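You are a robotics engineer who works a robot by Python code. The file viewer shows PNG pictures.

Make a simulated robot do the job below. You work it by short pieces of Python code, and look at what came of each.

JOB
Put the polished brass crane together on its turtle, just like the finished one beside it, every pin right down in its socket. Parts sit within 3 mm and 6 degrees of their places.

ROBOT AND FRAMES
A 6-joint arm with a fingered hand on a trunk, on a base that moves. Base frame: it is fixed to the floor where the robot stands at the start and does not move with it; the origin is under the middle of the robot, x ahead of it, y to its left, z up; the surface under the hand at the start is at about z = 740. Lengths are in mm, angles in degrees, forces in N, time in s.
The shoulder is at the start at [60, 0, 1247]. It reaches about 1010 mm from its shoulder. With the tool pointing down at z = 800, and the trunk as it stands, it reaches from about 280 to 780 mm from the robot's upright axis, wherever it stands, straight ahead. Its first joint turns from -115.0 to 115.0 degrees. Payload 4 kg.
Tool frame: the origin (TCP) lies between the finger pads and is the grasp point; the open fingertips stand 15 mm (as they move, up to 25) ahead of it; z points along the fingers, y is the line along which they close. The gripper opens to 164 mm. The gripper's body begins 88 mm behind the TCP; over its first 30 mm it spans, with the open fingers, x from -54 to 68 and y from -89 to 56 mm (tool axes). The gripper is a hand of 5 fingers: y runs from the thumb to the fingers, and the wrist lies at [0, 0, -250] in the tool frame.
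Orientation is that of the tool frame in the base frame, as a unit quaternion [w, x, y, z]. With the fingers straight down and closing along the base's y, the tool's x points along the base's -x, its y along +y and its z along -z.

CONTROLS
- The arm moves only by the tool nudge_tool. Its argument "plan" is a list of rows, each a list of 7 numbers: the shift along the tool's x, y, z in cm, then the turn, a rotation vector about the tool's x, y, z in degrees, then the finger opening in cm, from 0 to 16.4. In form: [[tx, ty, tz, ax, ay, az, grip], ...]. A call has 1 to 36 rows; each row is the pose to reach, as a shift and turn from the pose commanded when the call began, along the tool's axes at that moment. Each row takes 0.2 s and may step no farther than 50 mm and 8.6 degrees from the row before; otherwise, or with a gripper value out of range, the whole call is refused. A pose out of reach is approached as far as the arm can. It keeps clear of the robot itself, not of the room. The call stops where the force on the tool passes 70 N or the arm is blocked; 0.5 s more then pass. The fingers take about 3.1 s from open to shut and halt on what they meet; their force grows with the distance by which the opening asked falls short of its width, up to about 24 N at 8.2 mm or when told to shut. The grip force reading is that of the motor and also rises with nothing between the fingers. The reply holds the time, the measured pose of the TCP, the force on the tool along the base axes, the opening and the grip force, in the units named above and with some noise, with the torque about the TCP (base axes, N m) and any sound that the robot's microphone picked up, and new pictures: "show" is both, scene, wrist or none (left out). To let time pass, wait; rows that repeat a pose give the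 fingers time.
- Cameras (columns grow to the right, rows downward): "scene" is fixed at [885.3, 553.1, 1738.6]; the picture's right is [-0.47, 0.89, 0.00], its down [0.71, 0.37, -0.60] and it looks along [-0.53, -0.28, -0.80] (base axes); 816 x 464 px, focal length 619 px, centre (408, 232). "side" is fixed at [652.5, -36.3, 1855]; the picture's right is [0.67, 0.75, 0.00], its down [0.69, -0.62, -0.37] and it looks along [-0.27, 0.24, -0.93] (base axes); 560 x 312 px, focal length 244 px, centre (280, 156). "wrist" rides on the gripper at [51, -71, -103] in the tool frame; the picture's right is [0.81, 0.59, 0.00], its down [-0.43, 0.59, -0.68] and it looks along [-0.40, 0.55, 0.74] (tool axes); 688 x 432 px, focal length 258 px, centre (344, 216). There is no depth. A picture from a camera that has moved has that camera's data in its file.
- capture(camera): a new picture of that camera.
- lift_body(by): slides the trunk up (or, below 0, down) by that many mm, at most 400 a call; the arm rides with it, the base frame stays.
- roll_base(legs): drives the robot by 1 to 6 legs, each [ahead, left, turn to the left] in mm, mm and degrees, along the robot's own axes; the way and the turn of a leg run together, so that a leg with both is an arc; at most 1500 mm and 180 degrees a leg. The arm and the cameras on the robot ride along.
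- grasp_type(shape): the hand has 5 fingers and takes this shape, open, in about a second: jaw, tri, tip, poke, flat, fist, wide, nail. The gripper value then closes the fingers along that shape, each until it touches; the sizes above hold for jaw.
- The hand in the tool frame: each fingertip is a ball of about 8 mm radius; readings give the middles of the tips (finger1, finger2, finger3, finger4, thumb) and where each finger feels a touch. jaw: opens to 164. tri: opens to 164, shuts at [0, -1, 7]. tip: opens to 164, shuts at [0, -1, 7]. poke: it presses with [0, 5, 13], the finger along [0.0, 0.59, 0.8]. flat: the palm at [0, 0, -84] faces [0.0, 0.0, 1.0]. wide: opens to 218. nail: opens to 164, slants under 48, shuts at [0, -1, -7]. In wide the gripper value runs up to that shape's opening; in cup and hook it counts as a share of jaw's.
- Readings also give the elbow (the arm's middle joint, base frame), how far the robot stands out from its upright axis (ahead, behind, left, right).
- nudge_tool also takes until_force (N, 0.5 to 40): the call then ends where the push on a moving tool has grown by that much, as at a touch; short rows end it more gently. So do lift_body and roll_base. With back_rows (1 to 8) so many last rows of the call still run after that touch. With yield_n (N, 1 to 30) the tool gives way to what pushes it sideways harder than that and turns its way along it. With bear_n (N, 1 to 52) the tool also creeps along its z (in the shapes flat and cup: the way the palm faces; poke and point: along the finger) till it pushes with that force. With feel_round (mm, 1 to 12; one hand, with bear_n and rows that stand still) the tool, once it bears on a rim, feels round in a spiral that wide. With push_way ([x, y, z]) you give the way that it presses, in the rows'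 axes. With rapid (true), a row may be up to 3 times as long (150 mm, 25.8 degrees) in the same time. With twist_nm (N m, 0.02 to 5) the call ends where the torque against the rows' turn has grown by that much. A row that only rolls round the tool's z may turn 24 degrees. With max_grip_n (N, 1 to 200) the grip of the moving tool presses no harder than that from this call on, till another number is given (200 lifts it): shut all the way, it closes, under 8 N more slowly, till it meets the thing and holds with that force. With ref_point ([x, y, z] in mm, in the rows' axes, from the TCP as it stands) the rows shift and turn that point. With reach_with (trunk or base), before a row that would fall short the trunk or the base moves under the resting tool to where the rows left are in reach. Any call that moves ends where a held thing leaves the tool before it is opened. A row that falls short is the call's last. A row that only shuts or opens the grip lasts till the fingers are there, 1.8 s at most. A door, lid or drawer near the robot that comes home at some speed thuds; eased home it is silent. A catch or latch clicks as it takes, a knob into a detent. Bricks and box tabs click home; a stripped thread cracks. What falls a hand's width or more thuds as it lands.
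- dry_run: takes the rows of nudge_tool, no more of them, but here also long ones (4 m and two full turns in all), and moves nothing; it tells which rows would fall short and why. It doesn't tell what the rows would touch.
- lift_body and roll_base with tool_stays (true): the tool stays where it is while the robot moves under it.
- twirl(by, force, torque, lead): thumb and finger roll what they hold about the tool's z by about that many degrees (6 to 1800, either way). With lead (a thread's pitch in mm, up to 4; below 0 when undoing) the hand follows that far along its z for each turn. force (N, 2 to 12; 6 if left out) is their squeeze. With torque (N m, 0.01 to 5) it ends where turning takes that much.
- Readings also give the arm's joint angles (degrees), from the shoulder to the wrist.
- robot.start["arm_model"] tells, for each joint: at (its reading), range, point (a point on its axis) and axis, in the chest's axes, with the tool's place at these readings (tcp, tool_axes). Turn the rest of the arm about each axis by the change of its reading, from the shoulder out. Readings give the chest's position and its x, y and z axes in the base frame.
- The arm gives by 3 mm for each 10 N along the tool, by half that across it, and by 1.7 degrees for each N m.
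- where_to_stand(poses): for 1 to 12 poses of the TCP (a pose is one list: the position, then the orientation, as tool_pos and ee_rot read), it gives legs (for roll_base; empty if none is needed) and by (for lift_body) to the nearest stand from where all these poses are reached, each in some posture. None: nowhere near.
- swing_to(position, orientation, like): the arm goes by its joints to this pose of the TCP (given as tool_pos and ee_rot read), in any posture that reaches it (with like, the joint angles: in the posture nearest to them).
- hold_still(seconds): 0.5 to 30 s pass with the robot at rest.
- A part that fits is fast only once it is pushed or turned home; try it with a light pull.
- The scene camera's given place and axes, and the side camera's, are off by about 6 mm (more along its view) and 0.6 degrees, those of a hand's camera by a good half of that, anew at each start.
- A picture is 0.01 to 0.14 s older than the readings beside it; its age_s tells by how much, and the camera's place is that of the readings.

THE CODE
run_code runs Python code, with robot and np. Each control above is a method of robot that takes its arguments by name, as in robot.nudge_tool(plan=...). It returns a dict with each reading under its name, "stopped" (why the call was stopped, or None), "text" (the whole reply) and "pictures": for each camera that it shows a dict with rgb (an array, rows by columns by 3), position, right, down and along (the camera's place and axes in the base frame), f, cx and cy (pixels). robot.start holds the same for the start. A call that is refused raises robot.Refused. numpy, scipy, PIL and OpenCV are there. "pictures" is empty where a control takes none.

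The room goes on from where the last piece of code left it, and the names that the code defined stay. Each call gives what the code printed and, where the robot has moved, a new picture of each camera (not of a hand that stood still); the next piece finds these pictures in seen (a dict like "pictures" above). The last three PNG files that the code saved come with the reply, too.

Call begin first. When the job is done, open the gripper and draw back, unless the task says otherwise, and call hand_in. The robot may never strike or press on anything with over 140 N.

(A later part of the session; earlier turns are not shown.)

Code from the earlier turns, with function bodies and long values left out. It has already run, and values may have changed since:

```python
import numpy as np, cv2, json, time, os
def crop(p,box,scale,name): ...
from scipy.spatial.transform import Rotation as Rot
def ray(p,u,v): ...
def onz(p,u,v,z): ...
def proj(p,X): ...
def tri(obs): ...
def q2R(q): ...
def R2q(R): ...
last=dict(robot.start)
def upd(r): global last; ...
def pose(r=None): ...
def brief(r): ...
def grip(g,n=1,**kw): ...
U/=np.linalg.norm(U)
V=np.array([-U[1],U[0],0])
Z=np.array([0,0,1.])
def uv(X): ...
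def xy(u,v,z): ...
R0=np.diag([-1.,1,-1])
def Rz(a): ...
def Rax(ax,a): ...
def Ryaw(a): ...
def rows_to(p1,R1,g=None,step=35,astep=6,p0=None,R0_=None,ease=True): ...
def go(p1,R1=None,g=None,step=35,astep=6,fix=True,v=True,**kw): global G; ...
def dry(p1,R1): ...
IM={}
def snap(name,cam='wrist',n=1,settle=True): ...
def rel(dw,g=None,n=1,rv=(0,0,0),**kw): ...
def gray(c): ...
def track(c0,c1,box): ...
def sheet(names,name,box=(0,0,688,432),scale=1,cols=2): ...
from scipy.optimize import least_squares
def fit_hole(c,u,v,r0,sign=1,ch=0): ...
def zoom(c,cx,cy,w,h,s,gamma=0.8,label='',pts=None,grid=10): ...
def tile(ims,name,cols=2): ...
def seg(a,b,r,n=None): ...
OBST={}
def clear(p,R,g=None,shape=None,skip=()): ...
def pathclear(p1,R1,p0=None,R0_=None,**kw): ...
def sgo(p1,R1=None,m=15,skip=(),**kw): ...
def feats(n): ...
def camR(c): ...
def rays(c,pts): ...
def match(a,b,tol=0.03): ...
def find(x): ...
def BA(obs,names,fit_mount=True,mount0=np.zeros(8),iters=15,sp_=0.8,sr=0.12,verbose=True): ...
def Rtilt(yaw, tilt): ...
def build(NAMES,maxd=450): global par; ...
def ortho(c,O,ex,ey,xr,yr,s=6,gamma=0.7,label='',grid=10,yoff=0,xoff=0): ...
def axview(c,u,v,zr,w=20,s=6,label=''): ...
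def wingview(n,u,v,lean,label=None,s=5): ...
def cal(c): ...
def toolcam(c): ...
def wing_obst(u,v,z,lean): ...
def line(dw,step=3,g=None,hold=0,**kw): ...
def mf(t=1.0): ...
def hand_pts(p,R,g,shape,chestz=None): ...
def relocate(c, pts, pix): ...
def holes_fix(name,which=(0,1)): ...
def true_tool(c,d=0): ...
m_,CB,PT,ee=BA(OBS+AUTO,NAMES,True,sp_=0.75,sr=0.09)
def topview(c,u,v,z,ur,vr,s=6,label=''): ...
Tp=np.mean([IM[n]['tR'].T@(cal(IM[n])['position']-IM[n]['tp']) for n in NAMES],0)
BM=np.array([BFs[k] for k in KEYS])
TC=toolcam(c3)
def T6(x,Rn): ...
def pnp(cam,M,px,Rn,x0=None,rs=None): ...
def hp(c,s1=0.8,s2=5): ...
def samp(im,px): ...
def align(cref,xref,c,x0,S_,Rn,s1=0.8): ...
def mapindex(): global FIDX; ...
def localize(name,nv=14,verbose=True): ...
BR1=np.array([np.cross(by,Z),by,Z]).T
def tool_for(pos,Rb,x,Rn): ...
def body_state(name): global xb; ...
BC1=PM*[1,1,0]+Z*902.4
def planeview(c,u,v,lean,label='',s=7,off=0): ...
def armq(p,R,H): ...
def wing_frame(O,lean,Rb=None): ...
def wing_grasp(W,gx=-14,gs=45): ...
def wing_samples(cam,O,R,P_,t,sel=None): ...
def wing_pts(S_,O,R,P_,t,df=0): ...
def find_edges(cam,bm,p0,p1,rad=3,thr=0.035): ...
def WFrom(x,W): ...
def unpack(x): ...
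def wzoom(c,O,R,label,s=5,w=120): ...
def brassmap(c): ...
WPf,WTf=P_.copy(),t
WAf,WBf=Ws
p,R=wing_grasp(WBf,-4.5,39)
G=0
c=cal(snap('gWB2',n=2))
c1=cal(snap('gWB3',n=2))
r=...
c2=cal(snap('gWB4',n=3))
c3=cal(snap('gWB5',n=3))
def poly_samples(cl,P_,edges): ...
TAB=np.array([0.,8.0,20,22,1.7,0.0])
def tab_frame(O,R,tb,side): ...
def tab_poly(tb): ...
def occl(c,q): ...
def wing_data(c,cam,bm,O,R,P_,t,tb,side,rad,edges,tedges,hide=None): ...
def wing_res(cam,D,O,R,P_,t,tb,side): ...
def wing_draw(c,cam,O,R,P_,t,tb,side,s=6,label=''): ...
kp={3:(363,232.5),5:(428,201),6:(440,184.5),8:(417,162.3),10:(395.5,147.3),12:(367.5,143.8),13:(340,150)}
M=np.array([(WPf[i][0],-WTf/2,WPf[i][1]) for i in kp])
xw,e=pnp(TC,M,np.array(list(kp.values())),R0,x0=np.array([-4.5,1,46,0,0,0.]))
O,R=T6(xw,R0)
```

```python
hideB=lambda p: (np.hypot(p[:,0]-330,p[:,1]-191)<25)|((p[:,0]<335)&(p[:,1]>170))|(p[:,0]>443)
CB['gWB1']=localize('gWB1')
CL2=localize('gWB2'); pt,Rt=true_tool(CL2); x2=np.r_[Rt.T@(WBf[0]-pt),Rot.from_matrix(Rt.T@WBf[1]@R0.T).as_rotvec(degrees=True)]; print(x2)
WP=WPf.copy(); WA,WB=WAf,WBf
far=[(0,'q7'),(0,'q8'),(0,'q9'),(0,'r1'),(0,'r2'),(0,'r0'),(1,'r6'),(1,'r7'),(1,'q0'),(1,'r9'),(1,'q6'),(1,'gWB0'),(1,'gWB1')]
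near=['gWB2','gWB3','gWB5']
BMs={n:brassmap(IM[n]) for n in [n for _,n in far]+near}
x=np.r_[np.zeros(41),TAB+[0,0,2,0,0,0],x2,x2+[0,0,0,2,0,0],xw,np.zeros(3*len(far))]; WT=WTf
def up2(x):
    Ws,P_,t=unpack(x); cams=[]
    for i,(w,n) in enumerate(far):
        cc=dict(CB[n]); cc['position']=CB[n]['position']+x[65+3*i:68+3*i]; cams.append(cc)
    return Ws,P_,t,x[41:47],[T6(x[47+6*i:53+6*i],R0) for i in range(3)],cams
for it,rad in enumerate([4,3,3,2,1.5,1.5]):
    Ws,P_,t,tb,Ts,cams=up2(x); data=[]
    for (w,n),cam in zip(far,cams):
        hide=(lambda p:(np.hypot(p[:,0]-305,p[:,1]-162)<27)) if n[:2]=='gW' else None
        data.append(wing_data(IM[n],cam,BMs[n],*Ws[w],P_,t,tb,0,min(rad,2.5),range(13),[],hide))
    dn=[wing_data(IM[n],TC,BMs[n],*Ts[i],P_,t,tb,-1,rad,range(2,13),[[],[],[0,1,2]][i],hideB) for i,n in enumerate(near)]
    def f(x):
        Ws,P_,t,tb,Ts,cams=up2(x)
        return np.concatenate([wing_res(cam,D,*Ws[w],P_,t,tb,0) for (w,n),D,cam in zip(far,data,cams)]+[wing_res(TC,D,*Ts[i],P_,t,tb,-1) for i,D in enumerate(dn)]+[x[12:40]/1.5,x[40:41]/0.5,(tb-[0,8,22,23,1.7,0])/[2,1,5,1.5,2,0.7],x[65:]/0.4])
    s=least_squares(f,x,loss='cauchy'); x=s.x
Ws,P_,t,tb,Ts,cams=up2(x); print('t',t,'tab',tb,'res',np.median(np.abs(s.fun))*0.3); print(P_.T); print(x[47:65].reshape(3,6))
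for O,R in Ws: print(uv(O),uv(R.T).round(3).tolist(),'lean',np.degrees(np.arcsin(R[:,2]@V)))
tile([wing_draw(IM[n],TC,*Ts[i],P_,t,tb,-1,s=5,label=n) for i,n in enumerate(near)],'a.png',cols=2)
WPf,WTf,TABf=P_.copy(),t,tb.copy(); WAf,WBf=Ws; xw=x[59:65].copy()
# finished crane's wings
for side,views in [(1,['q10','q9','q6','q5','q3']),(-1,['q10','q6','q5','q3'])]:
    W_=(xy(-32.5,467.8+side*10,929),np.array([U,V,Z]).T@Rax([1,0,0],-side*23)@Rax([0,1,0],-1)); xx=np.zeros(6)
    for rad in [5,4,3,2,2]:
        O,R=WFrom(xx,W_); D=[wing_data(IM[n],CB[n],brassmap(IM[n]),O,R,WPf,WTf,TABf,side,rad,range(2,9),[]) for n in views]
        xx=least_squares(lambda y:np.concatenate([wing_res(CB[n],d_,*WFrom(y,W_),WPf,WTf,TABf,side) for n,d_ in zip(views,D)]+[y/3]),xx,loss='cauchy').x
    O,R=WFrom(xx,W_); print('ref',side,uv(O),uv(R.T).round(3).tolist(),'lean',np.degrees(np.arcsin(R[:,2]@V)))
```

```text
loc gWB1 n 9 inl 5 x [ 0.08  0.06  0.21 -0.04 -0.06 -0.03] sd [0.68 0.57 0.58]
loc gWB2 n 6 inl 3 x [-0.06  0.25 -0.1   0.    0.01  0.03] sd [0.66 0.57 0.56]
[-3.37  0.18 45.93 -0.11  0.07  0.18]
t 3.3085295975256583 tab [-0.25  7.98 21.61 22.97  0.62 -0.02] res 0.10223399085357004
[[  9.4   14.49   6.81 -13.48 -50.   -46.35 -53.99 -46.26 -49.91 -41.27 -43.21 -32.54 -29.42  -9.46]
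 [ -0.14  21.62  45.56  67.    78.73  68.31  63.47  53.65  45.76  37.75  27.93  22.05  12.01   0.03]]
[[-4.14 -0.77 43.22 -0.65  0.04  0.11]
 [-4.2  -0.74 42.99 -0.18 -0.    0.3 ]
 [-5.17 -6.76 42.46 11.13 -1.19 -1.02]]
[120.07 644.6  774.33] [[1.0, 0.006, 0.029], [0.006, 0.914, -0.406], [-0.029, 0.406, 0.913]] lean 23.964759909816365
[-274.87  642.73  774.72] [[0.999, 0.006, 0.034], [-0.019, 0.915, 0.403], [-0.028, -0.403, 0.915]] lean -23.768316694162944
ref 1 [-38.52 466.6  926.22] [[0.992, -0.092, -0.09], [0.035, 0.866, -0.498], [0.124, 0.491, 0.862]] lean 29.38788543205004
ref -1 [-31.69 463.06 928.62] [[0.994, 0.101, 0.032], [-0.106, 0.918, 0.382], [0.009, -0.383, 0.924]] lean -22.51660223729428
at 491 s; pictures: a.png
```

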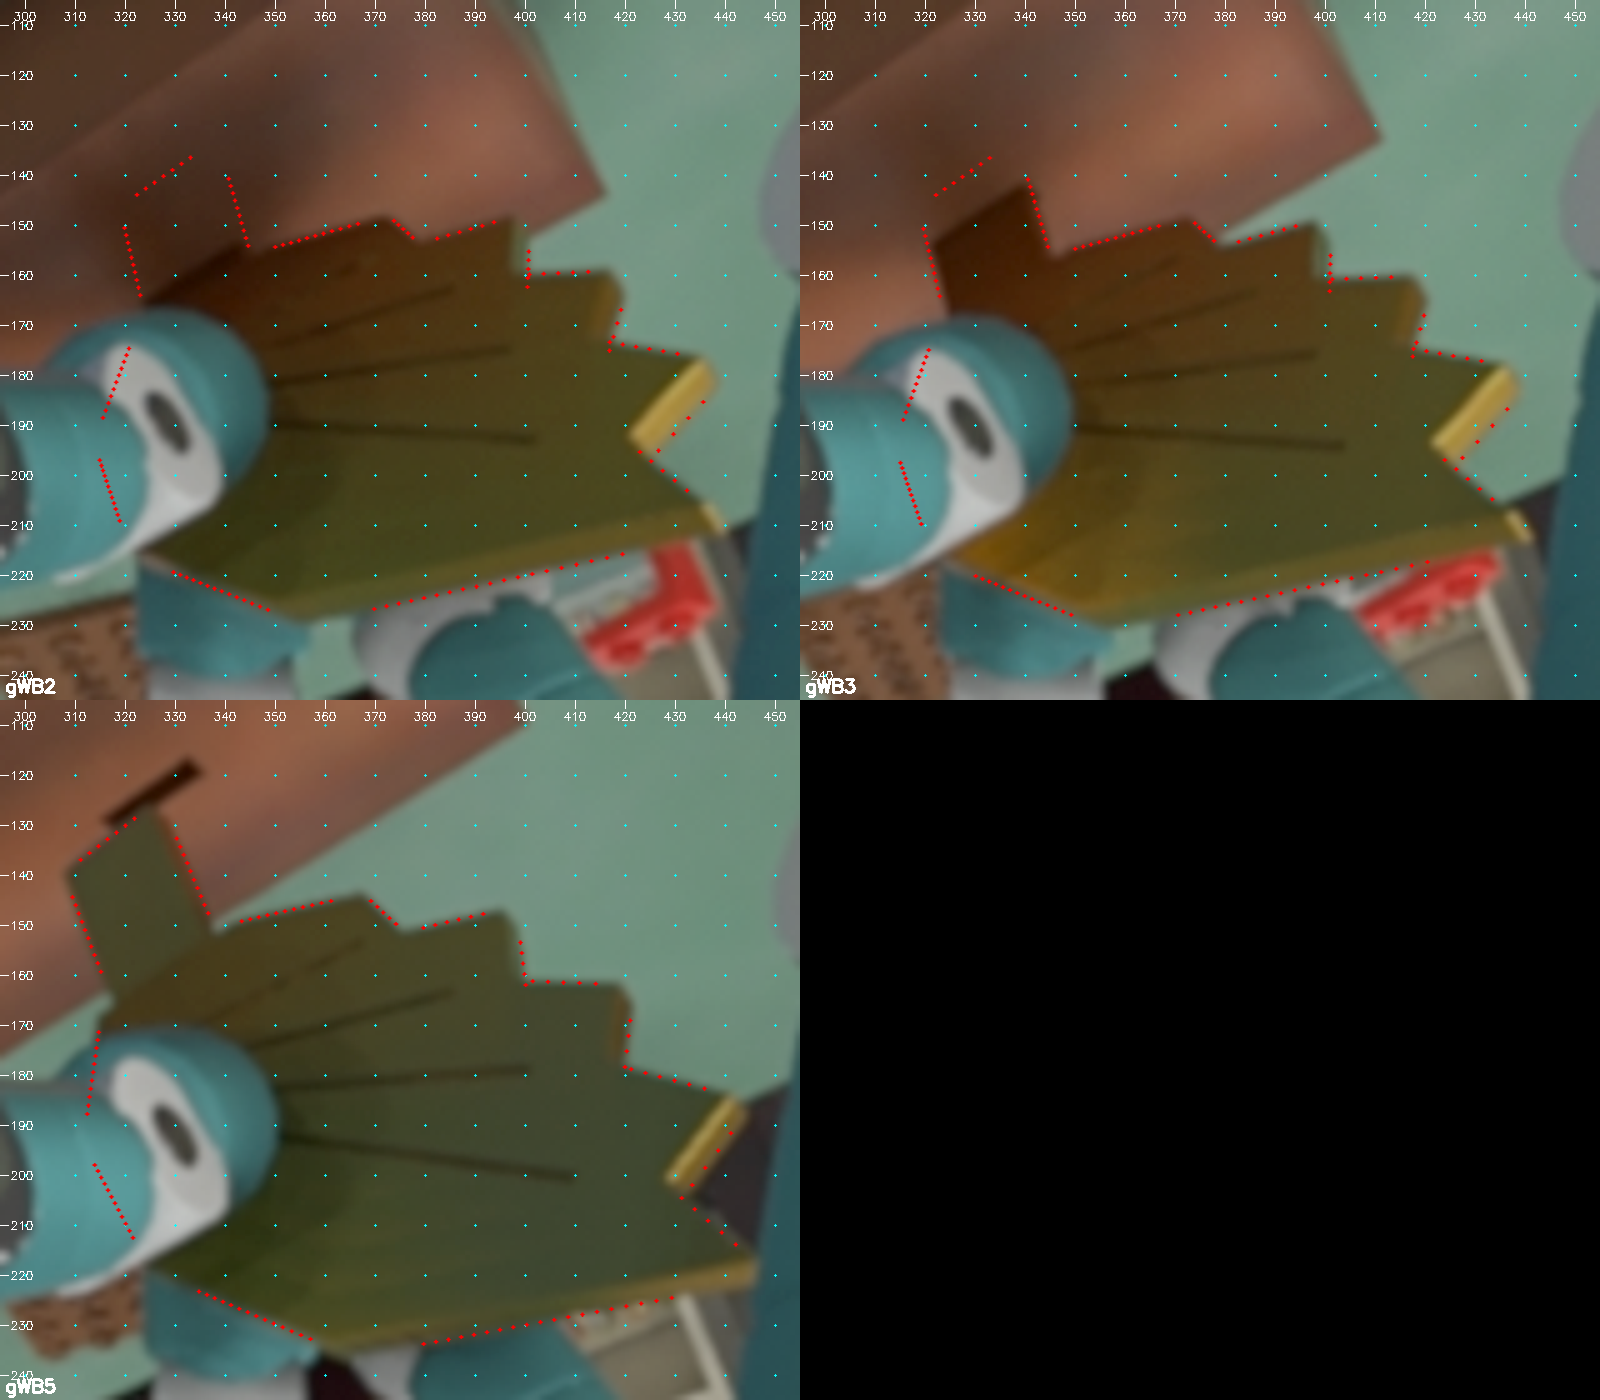

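```python
SC=1.015; WPf=WPf*SC; TABf[:3]*=SC; xw[:3]=Tp+(xw[:3]-Tp)*SC; print(xw,TABf)
def held_wing(xw,side):
    O,R=T6(xw,R0); Ot,Rt=tab_frame(O,R,TABf,side); L=[seg(O+R@[a[0],0,a[1]],O+R@[b[0],0,b[1]],2) for a,b in zip(WPf[:-1],WPf[1:])]
    return np.vstack(L+[seg(Ot+Rt@[k,0,0],Ot+Rt@[k,0,-TABf[2]],2) for k in (-7,7)])
HELD=held_wing(xw,-1); del OBST['wingB']
def tab_in_tool(xw,side):
    O,R=T6(xw,R0); Ot,Rt=tab_frame(O,R,TABf,side); return Ot+Rt@[0,0,-TABf[2]],Rt
BR2=Rz(0.6)@BR1; SN=BC1+BR2@[-11.9,-9.95,25.35]; SF=BC1+BR2@[-11.9,9.95,25.35]; SK=BC1+BR2@[30.2,0,29.25]
def tool_for_tab(pt,xw,side):
    t,Rt=tab_in_tool(xw,side); R=BR2@Rt.T; return pt-R@t,R
p,R=tool_for_tab(SN+Z*25,xw,-1); print(uv(p),uv(R.T),clear(p,R),armq(p,R,1397)); print(clear(*tool_for_tab(SN-Z*20,xw,-1),skip=('body',)))
sgo(pose()[0]+Z*110,step=15,m=5)
sgo(xy(-250,640,1130),Ryaw(-35),step=20,astep=3,m=25)
sgo(xy(60,660,1140),step=25,m=25); sgo(xy(260,580,1130),step=25,m=25); sgo(xy(500,400,1100),step=25,m=25)
print(dry(p,R)[:80])
sgo(p+Z*50,R,step=15,astep=3,m=20); sgo(p,R,step=8,m=8)
snap('pWB0',n=3); c=localize('pWB0')
def fit_wing(name,xw,side,edges,hide,rads=(4,3,2,1.5),tedges=(0,1,2)):
    bm=brassmap(IM[name]); x0=xw.copy()
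    for rad in rads:
        D=wing_data(IM[name],TC,bm,*T6(xw,R0),WPf,WTf,TABf,side,rad,edges,tedges,hide)
        s=least_squares(lambda y:np.r_[wing_res(TC,D,*T6(y,R0),WPf,WTf,TABf,side),(y-x0)/[2,2,1,4,4,4]],xw,loss='cauchy'); xw=s.x
    print('wing',xw,'res',np.median(np.abs(s.fun))*0.3,[len(d[1]) for d in D]); return xw
xw1=fit_wing('pWB0',xw,-1,range(2,13),hideB,tedges=[])
tile([wing_draw(c,TC,*T6(xw1,R0),WPf,WTf,TABf,-1),zoom(c,340,125,130,110,7,pts=proj(c,BC1+BM@BR2.T))],'a.png',cols=2)
```

```text
[-6.07 -5.8  44.69 11.13 -1.19 -1.02] [-0.26  8.1  21.94 22.97  0.62 -0.02]
[ 552.05  371.29 1015.03] [[-1.    0.05  0.02]
 [ 0.05  0.83  0.56]
 [ 0.02  0.56 -0.83]] {'ref': 379, 'card': 292, 'neck': 618, 'cup': 578, 'wingA': 471, 'rack': 455, 'leg0': 56, 'turtle': 168, 'leg1': 60, 'body': 20, 'table': 211} (563, np.float64(35.4))
{'ref': 383, 'card': 270, 'neck': 609, 'cup': 563, 'wingA': 453, 'rack': 433, 'leg0': 12, 'turtle': 123, 'leg1': 20, 'table': 166}
at uv [-279.24  623.34  962.1 ] err [ 1.5 -0.9  0.3] ang 0.41 F [-0.3, 0.5, -0.8] gap 0.8 J [-89.4, 64.9, 0.0, 82.3, -47.6, 19.2, 76.9]
at uv [-248.49  642.35 1129.  ] err [ 2.59  1.06 -1.  ] ang 0.23 F [-0.7, 0.4, -1.1] gap 0.7 J [-81.3, 54.9, 0.0, 67.9, -0.1, 57.1, 26.5]
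at uv [  58.75  659.51 1140.  ] err [-1.31  0.31  0.  ] ang 0.16 F [0.0, -0.7, -0.5] gap 0.0 J [-54.2, 46.0, 0.0, 82.7, -0.1, 51.2, -0.6]
at uv [ 258.67  578.28 1129.2 ] err [-2.07 -0.65 -0.8 ] ang 0.00 F [0.5, 0.1, -1.7] gap 0.0 J [-33.9, 41.5, 0.0, 92.7, 0.0, 45.6, -21.0]
at uv [ 501.28  401.25 1102.6 ] err [1.77 0.29 2.6 ] ang 0.00 F [0.0, -0.5, -0.7] gap 0.0 J [-4.0, 44.4, 0.0, 92.5, 0.0, 42.8, -50.9]
every row is in reach
fingertips at the last pose, as now bent (base frame): [[5
at uv [ 552.16  371.14 1064.3 ] err [ 0.   -0.18 -0.73] ang 0.36 F [1.1, 0.0, -1.0] gap 0.0 J [13.6, 49.1, 0.0, 100.0, 65.7, 34.7, -122.5]
at uv [ 551.72  369.5  1014.7 ] err [-1.3  -1.28 -0.33] ang 0.37 F [-0.2, 0.2, 0.3] gap 0.0 J [13.5, 55.5, 0.0, 97.1, 70.0, 33.0, -127.5]
loc pWB0 n 40 inl 20 x [-0.25  0.07 -0.01 -0.09 -0.03 -0.12] sd [0.26 0.35 0.38]
wing [ -5.67   1.35  45.69  16.71  -1.69 -17.37] res 0.0820196519617248 [23]
at 513 s; pictures: scene, wrist, side, a.png
```

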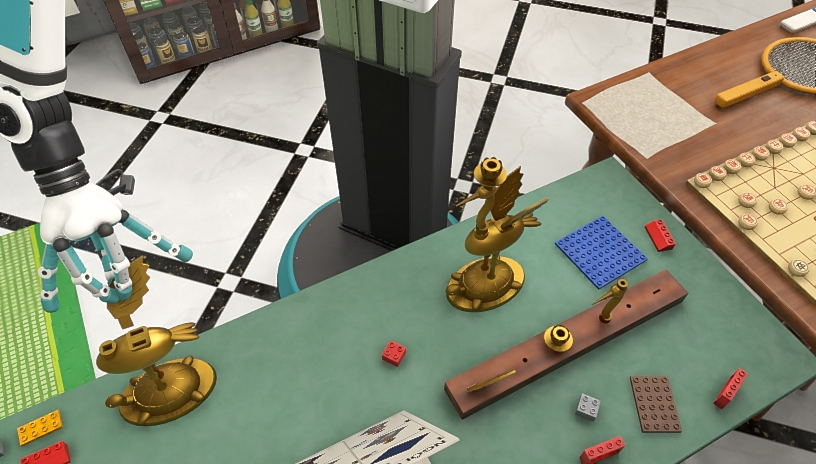

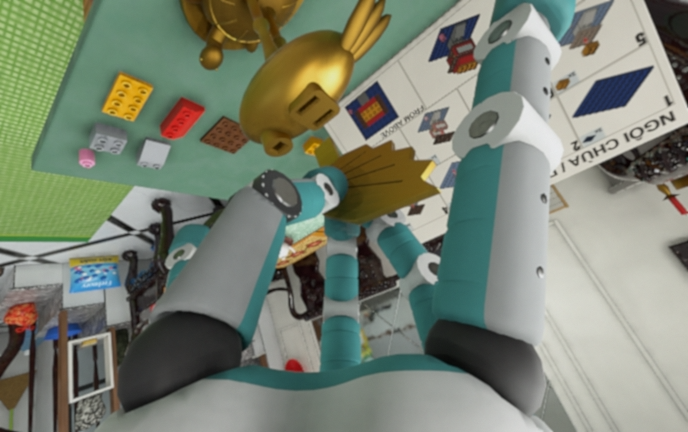

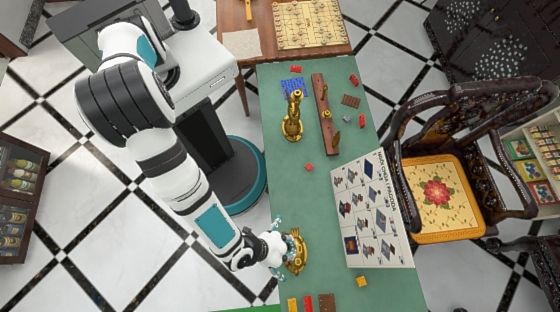

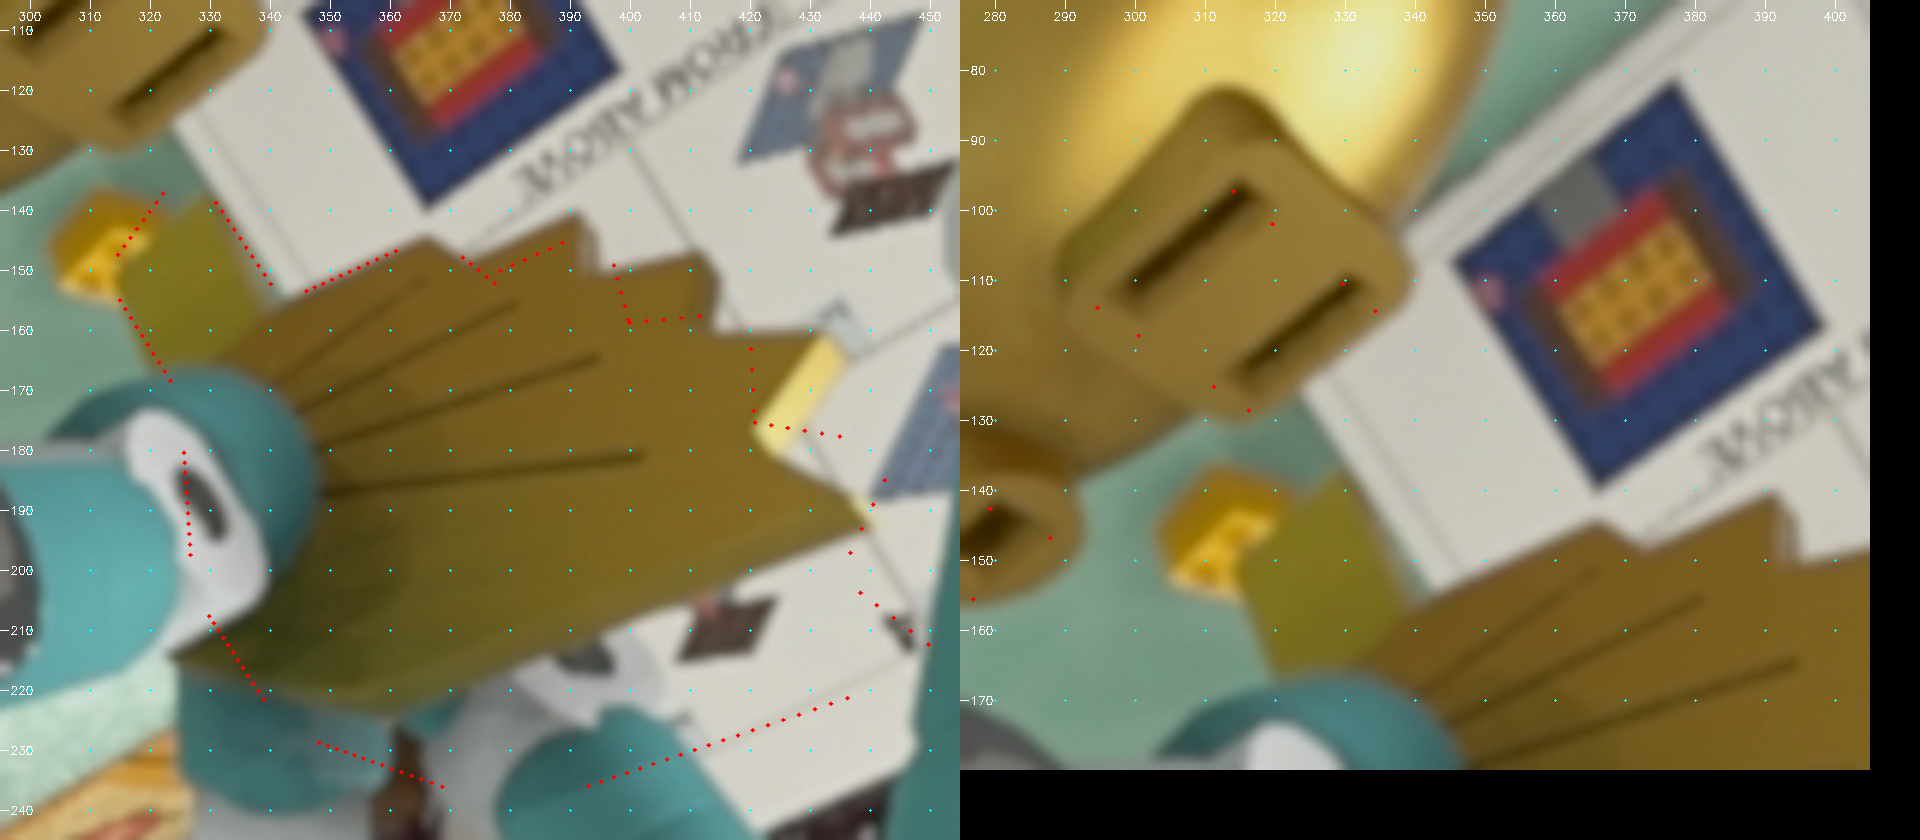

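```python
kp={3:(358,222),4:(436,187.5),5:(421,176.3),6:(432.5,160.8),8:(412,147.2),10:(391.7,140.5),12:(366.7,144.3)}
M=np.array([(WPf[i][0],-WTf/2,WPf[i][1]) for i in kp]); x1,e=pnp(TC,M,np.array(list(kp.values())),R0,x0=xw); print(x1,e)
xw=fit_wing('pWB0',x1,-1,range(2,13),hideB,tedges=[0,2])
print(last['touch'],last['fingertips'])
for i in range(3):
    mf(2); snap('pWB1',n=2); xw=fit_wing('pWB1',xw,-1,range(2,13),hideB,tedges=[0,2]); print(last['touch'],last['fingertips'])
tile([wing_draw(IM['pWB1'],TC,*T6(xw,R0),WPf,WTf,TABf,-1)],'a.png',cols=1)
```

```text
[-7.75  1.41 46.2   1.21 -4.77 -6.94] 0.4921170665435832
wing [-8.09  0.78 47.16  1.39 -4.73 -5.93] res 0.10257973725398936 [81, 16]
[None, None, [-2.4, 4.4, 6.7], None, [-0.1, -3.6, 6.2]] [[97.8, -31.8, 2.4], [6.5, 6.5, 6.8], [-4.8, 6.7, 6.2], [-89.3, -28.4, 5.2], [0.6, -7.8, 5.7]]
wing [-7.9   0.49 46.43  0.98 -4.6  -5.88] res 0.09768434417866471 [80, 15]
[None, None, [-1.9, 4.1, 6.4], None, [0.6, -2.0, 5.9]] [[97.8, -31.8, 2.4], [6.5, 6.5, 6.8], [-4.8, 6.7, 6.2], [-89.3, -28.4, 5.2], [0.6, -7.8, 5.7]]
wing [-8.    0.66 46.83  1.18 -4.67 -5.89] res 0.10355387844041215 [81, 16]
[None, None, [-3.0, 4.1, 7.4], None, [0.2, -3.0, 6.3]] [[97.8, -31.8, 2.4], [6.5, 6.5, 6.8], [-4.8, 6.7, 6.2], [-89.3, -28.4, 5.2], [0.6, -7.8, 5.7]]
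wing [-8.02  0.68 46.91  1.26 -4.69 -5.93] res 0.1010338042696165 [81, 16]
[None, None, [-2.3, 4.3, 7.0], None, [0.3, -2.7, 5.9]] [[97.8, -31.8, 2.4], [6.5, 6.5, 6.8], [-4.8, 6.7, 6.2], [-89.3, -28.4, 5.2], [0.6, -7.8, 5.7]]
at 520 s; pictures: scene, wrist, side, a.png
```

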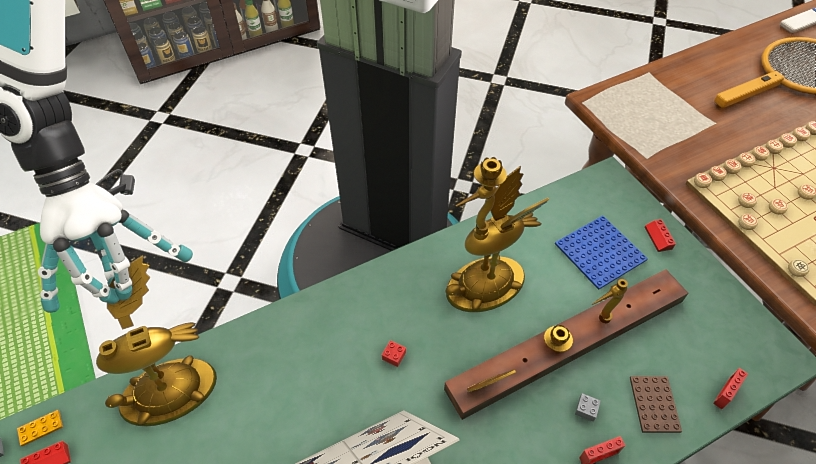

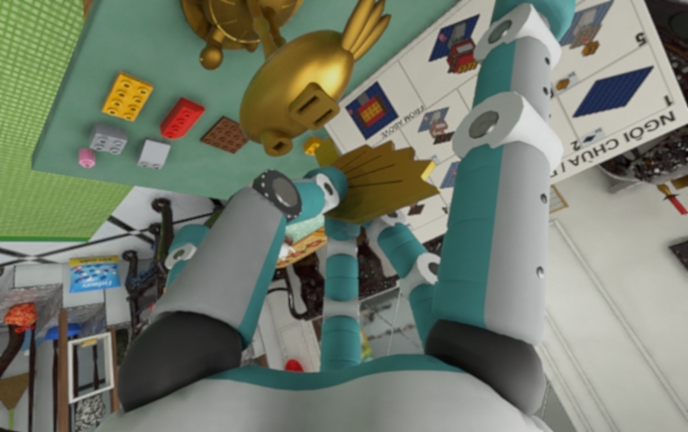

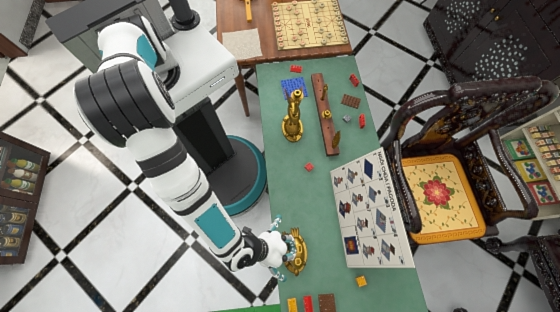

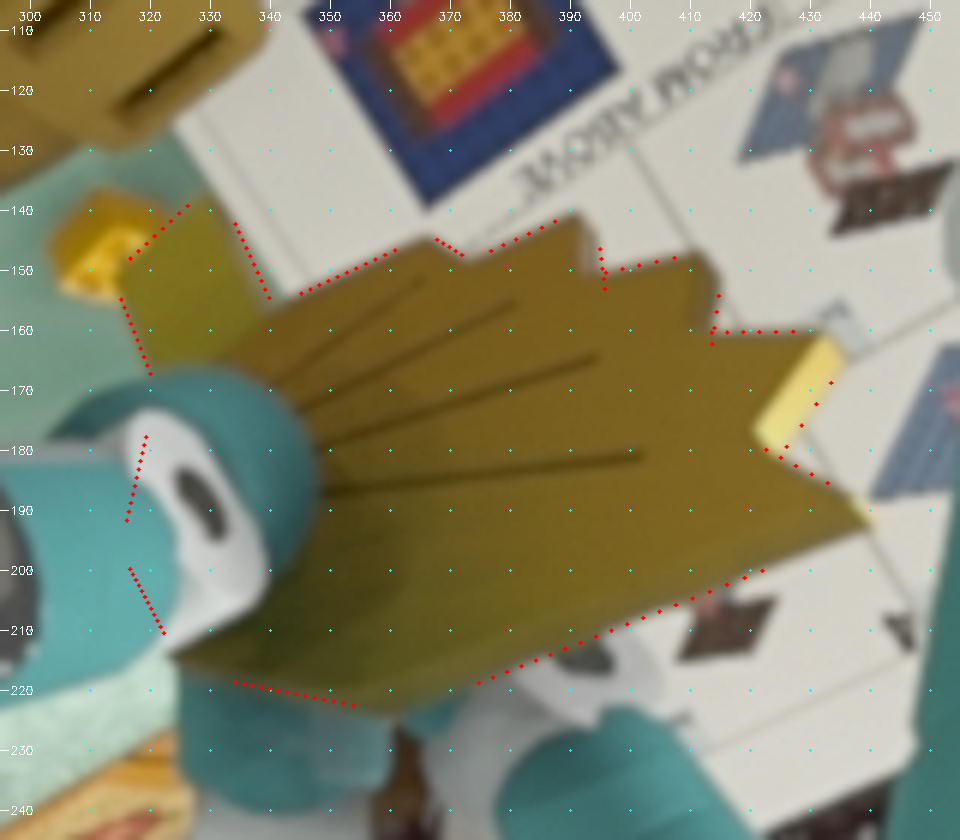

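```python
BC2=BC1-BR2[:,0]*0.8; SN=BC2+BR2@[-11.9,-9.95,25.35]; SF=BC2+BR2@[-11.9,9.95,25.35]; SK=BC2+BR2@[30.2,0,29.25]
def wing_state(name,slot,side,edges,hide,tedges=(0,2),rads=(4,3,2,1.5)):
    global xw,HELD
    snap(name,n=3); c=localize(name); xw=fit_wing(name,xw,side,edges,hide,tedges=tedges,rads=rads); HELD=held_wing(xw,side)
    p,R=true_tool(c); t,Rt=tab_in_tool(xw,side); e=p+R@t-slot; rot=Rot.from_matrix(BR2.T@R@Rt).as_rotvec(degrees=True)
    print('tab tip - slot (body axes)',BR2.T@e,'rot',rot,last.get('touch'))
    tile([wing_draw(c,TC,*T6(xw,R0),WPf,WTf,TABf,side),zoom(c,330,140,90,84,10,pts=proj(c,BC2+BM@BR2.T))],'a.png',cols=2)
    return c,e,rot
def wing_move(c,target,side,turn=True,step=3,**kw):
    # move by the step that brings the seen tab tip to target, plumb
    p,R=true_tool(c); t,Rt=tab_in_tool(xw,side); R1=BR2@Rt.T if turn else R; p1=target-R1@t
    rows=rows_to(p1,R1,G,step,1.5,p,R,ease=False); r=upd(robot.nudge_tool(plan=[[float(x) for x in row] for row in rows],**kw)); brief(r); return r
c,e,rot=wing_state('pWB2',SN,-1,range(2,13),hideB)
wing_move(c,SN+Z*14,-1,until_force=3)
c,e,rot=wing_state('pWB3',SN,-1,range(2,13),hideB)
```

```text
loc pWB2 n 39 inl 20 x [-0.11 -0.06 -0.   -0.09 -0.03 -0.11] sd [0.24 0.3  0.34]
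wing [-8.03  0.69 46.94  1.29 -4.69 -5.95] res 0.11025123791273467 [81, 16]
tab tip - slot (body axes) [ 4.19  9.41 26.99] rot [ 9.49 -5.4   2.44] [None, None, [-1.5, 4.0, 7.0], None, [0.3, -3.2, 5.7]]
t 522.8 pos [664.9, -11.0, 1007.5] q [0.026, 0.354, 0.911, 0.212] F [-0.4, -0.4, -1.4] T [-0.01, 0.01, 0.0] gap 0.0 gf 15.9 stop None
loc pWB3 n 55 inl 30 x [ 0.64  0.3   0.03 -0.01 -0.04 -0.11] sd [0.21 0.35 0.35]
wing [-8.03  0.24 46.2   1.02 -4.88 -5.35] res 0.20121059909319733 [72, 14]
tab tip - slot (body axes) [-0.04 -0.42 14.82] rot [ 0.1  -0.1  -0.68] [None, None, [-2.4, 4.2, 7.2], None, [0.2, -2.2, 6.2]]
at 523 s; pictures: scene, wrist, side, a.png
```

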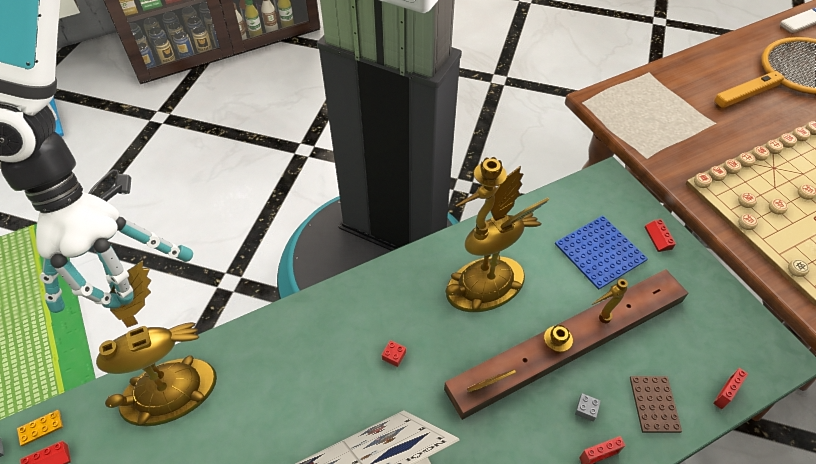

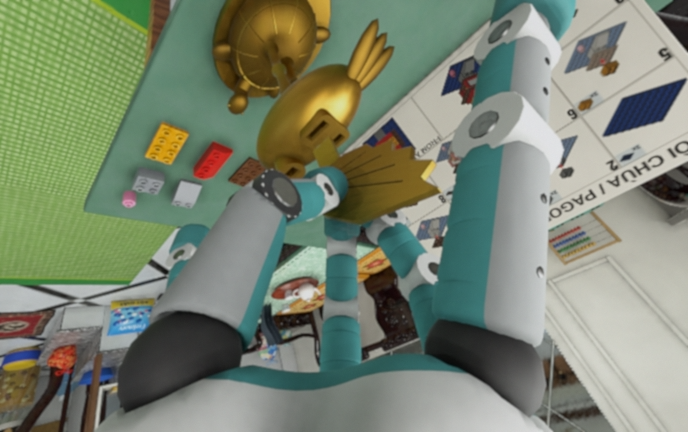

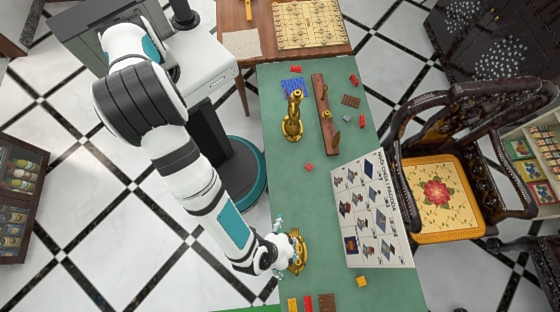

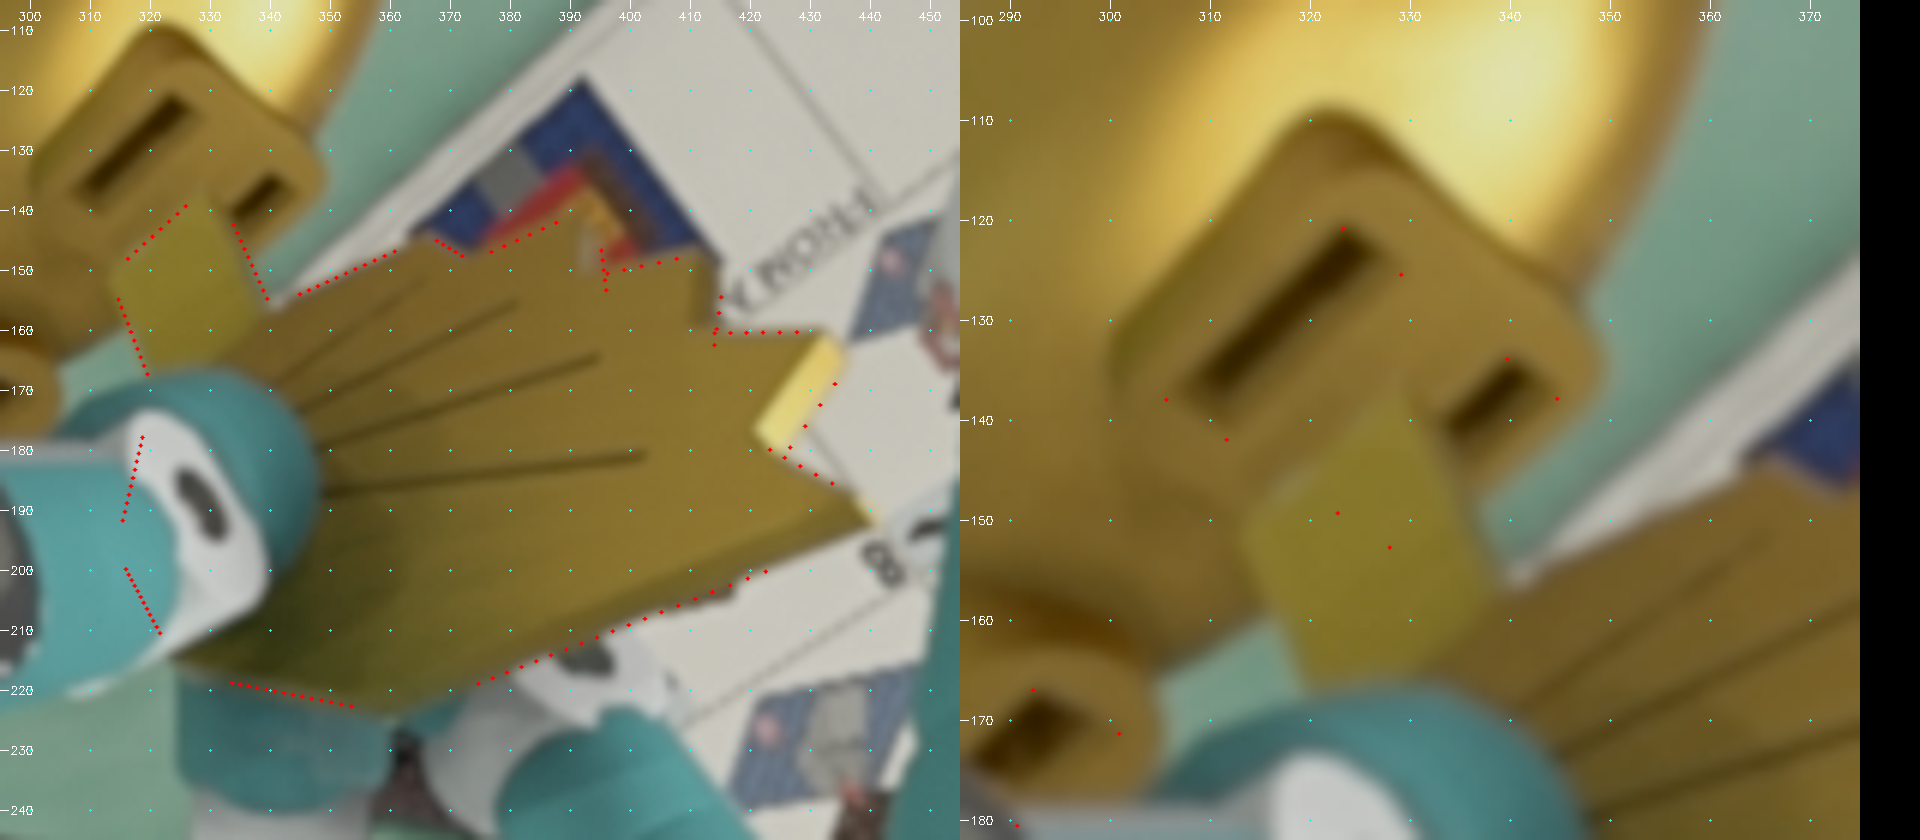

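```python
xw_ref=np.array([-8.03,0.69,46.94,1.29,-4.69,-5.95]); xw=xw_ref.copy()
r=line(BR2@[0,0.2,-11],step=1.5,until_force=2); brief(r)
c,e,rot=wing_state('pWB4',SN,-1,range(2,13),hideB,tedges=(),rads=(2,1.5))
print(track(IM['pWB2'],IM['pWB4'],(350,160,420,205)))
```

```text
t 525.1 pos [665.8, -10.9, 995.4] q [0.026, 0.354, 0.911, 0.212] F [0.3, 0.4, -1.1] T [-0.02, -0.02, 0.0] gap 0.0 gf 16.1 stop None
loc pWB4 n 39 inl 22 x [ 0.87 -0.82  0.18 -0.04 -0.06  0.08] sd [0.22 0.37 0.31]
wing [-8.03 -0.01 45.35  0.57 -4.9  -5.4 ] res 0.11771967992004113 [70]
tab tip - slot (body axes) [ 0.25 -0.36  4.47] rot [ 0.57 -0.12 -0.64] [None, None, [-2.5, 2.6, 6.3], None, [-0.1, -2.5, 5.4]]
[ 2.63 -0.71]
at 526 s; pictures: scene, wrist, side, a.png
```

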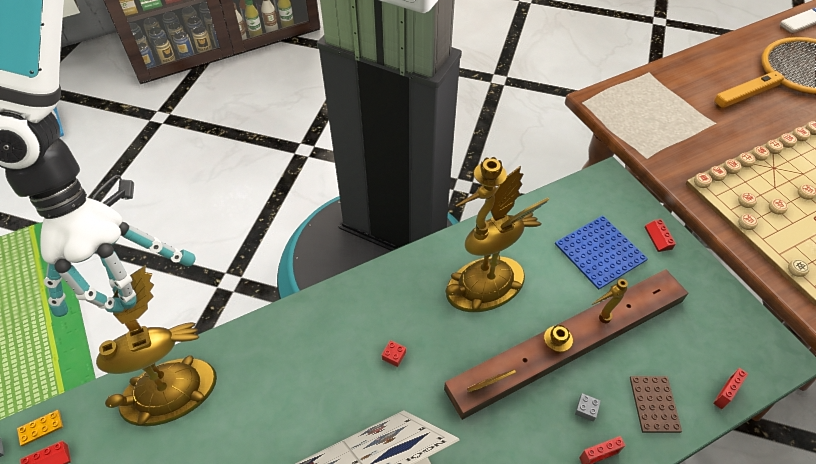

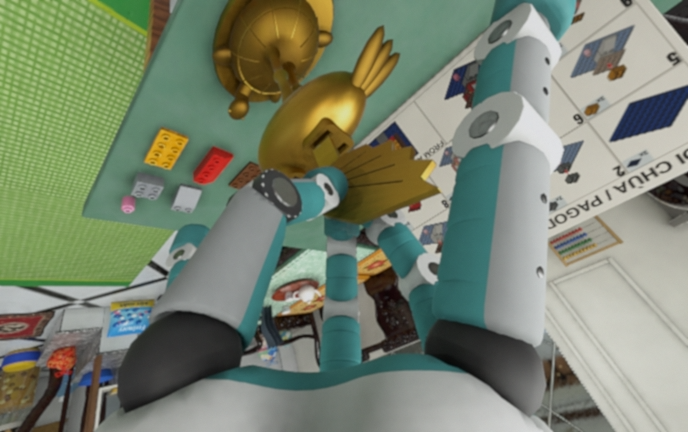

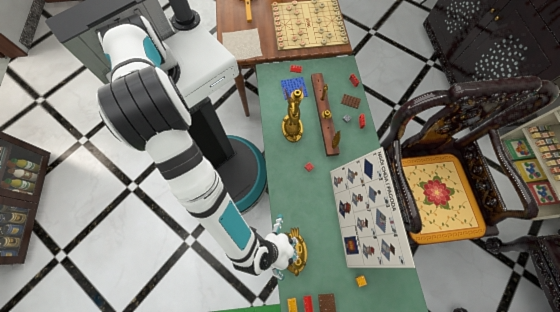

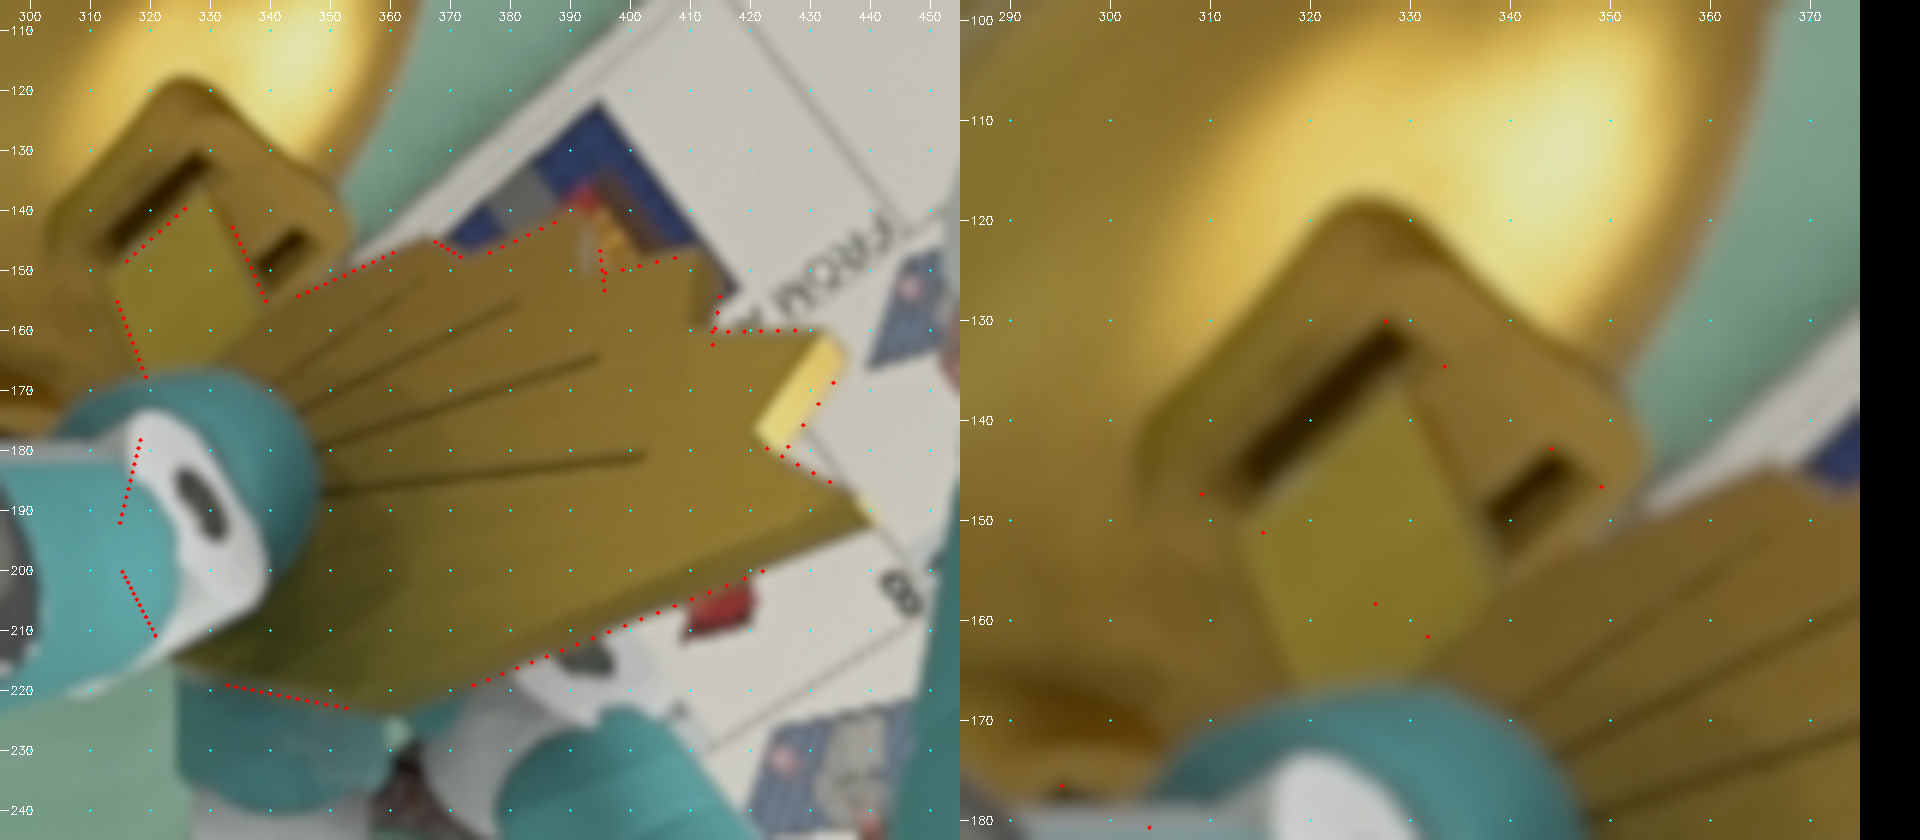

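```python
r=line((0,0,-11),step=0.8,until_force=2); brief(r); print(mf())
c,e,rot=wing_state('pWB5',SN,-1,range(2,13),hideB,tedges=(),rads=(4,3,2,1.5))
```

```text
t 529.0 pos [666.5, -10.1, 984.2] q [0.026, 0.354, 0.911, 0.212] F [1.0, 0.6, -1.0] T [0.04, -0.01, -0.02] gap 0.0 gf 16.3 stop None
[ 0.38  0.3  -0.75]
loc pWB5 n 46 inl 28 x [-0.03 -0.12 -0.11  0.03  0.04  0.  ] sd [0.22 0.42 0.34]
wing [-7.49  0.29 44.64 -1.26 -4.4  -5.29] res 0.1576661809471339 [68]
tab tip - slot (body axes) [ 0.3  -0.47 -5.75] rot [ 2.42  0.3  -0.6 ] [None, None, [-1.6, 3.9, 6.5], None, [1.0, -2.5, 6.8]]
at 531 s; pictures: scene, wrist, side, a.png
```

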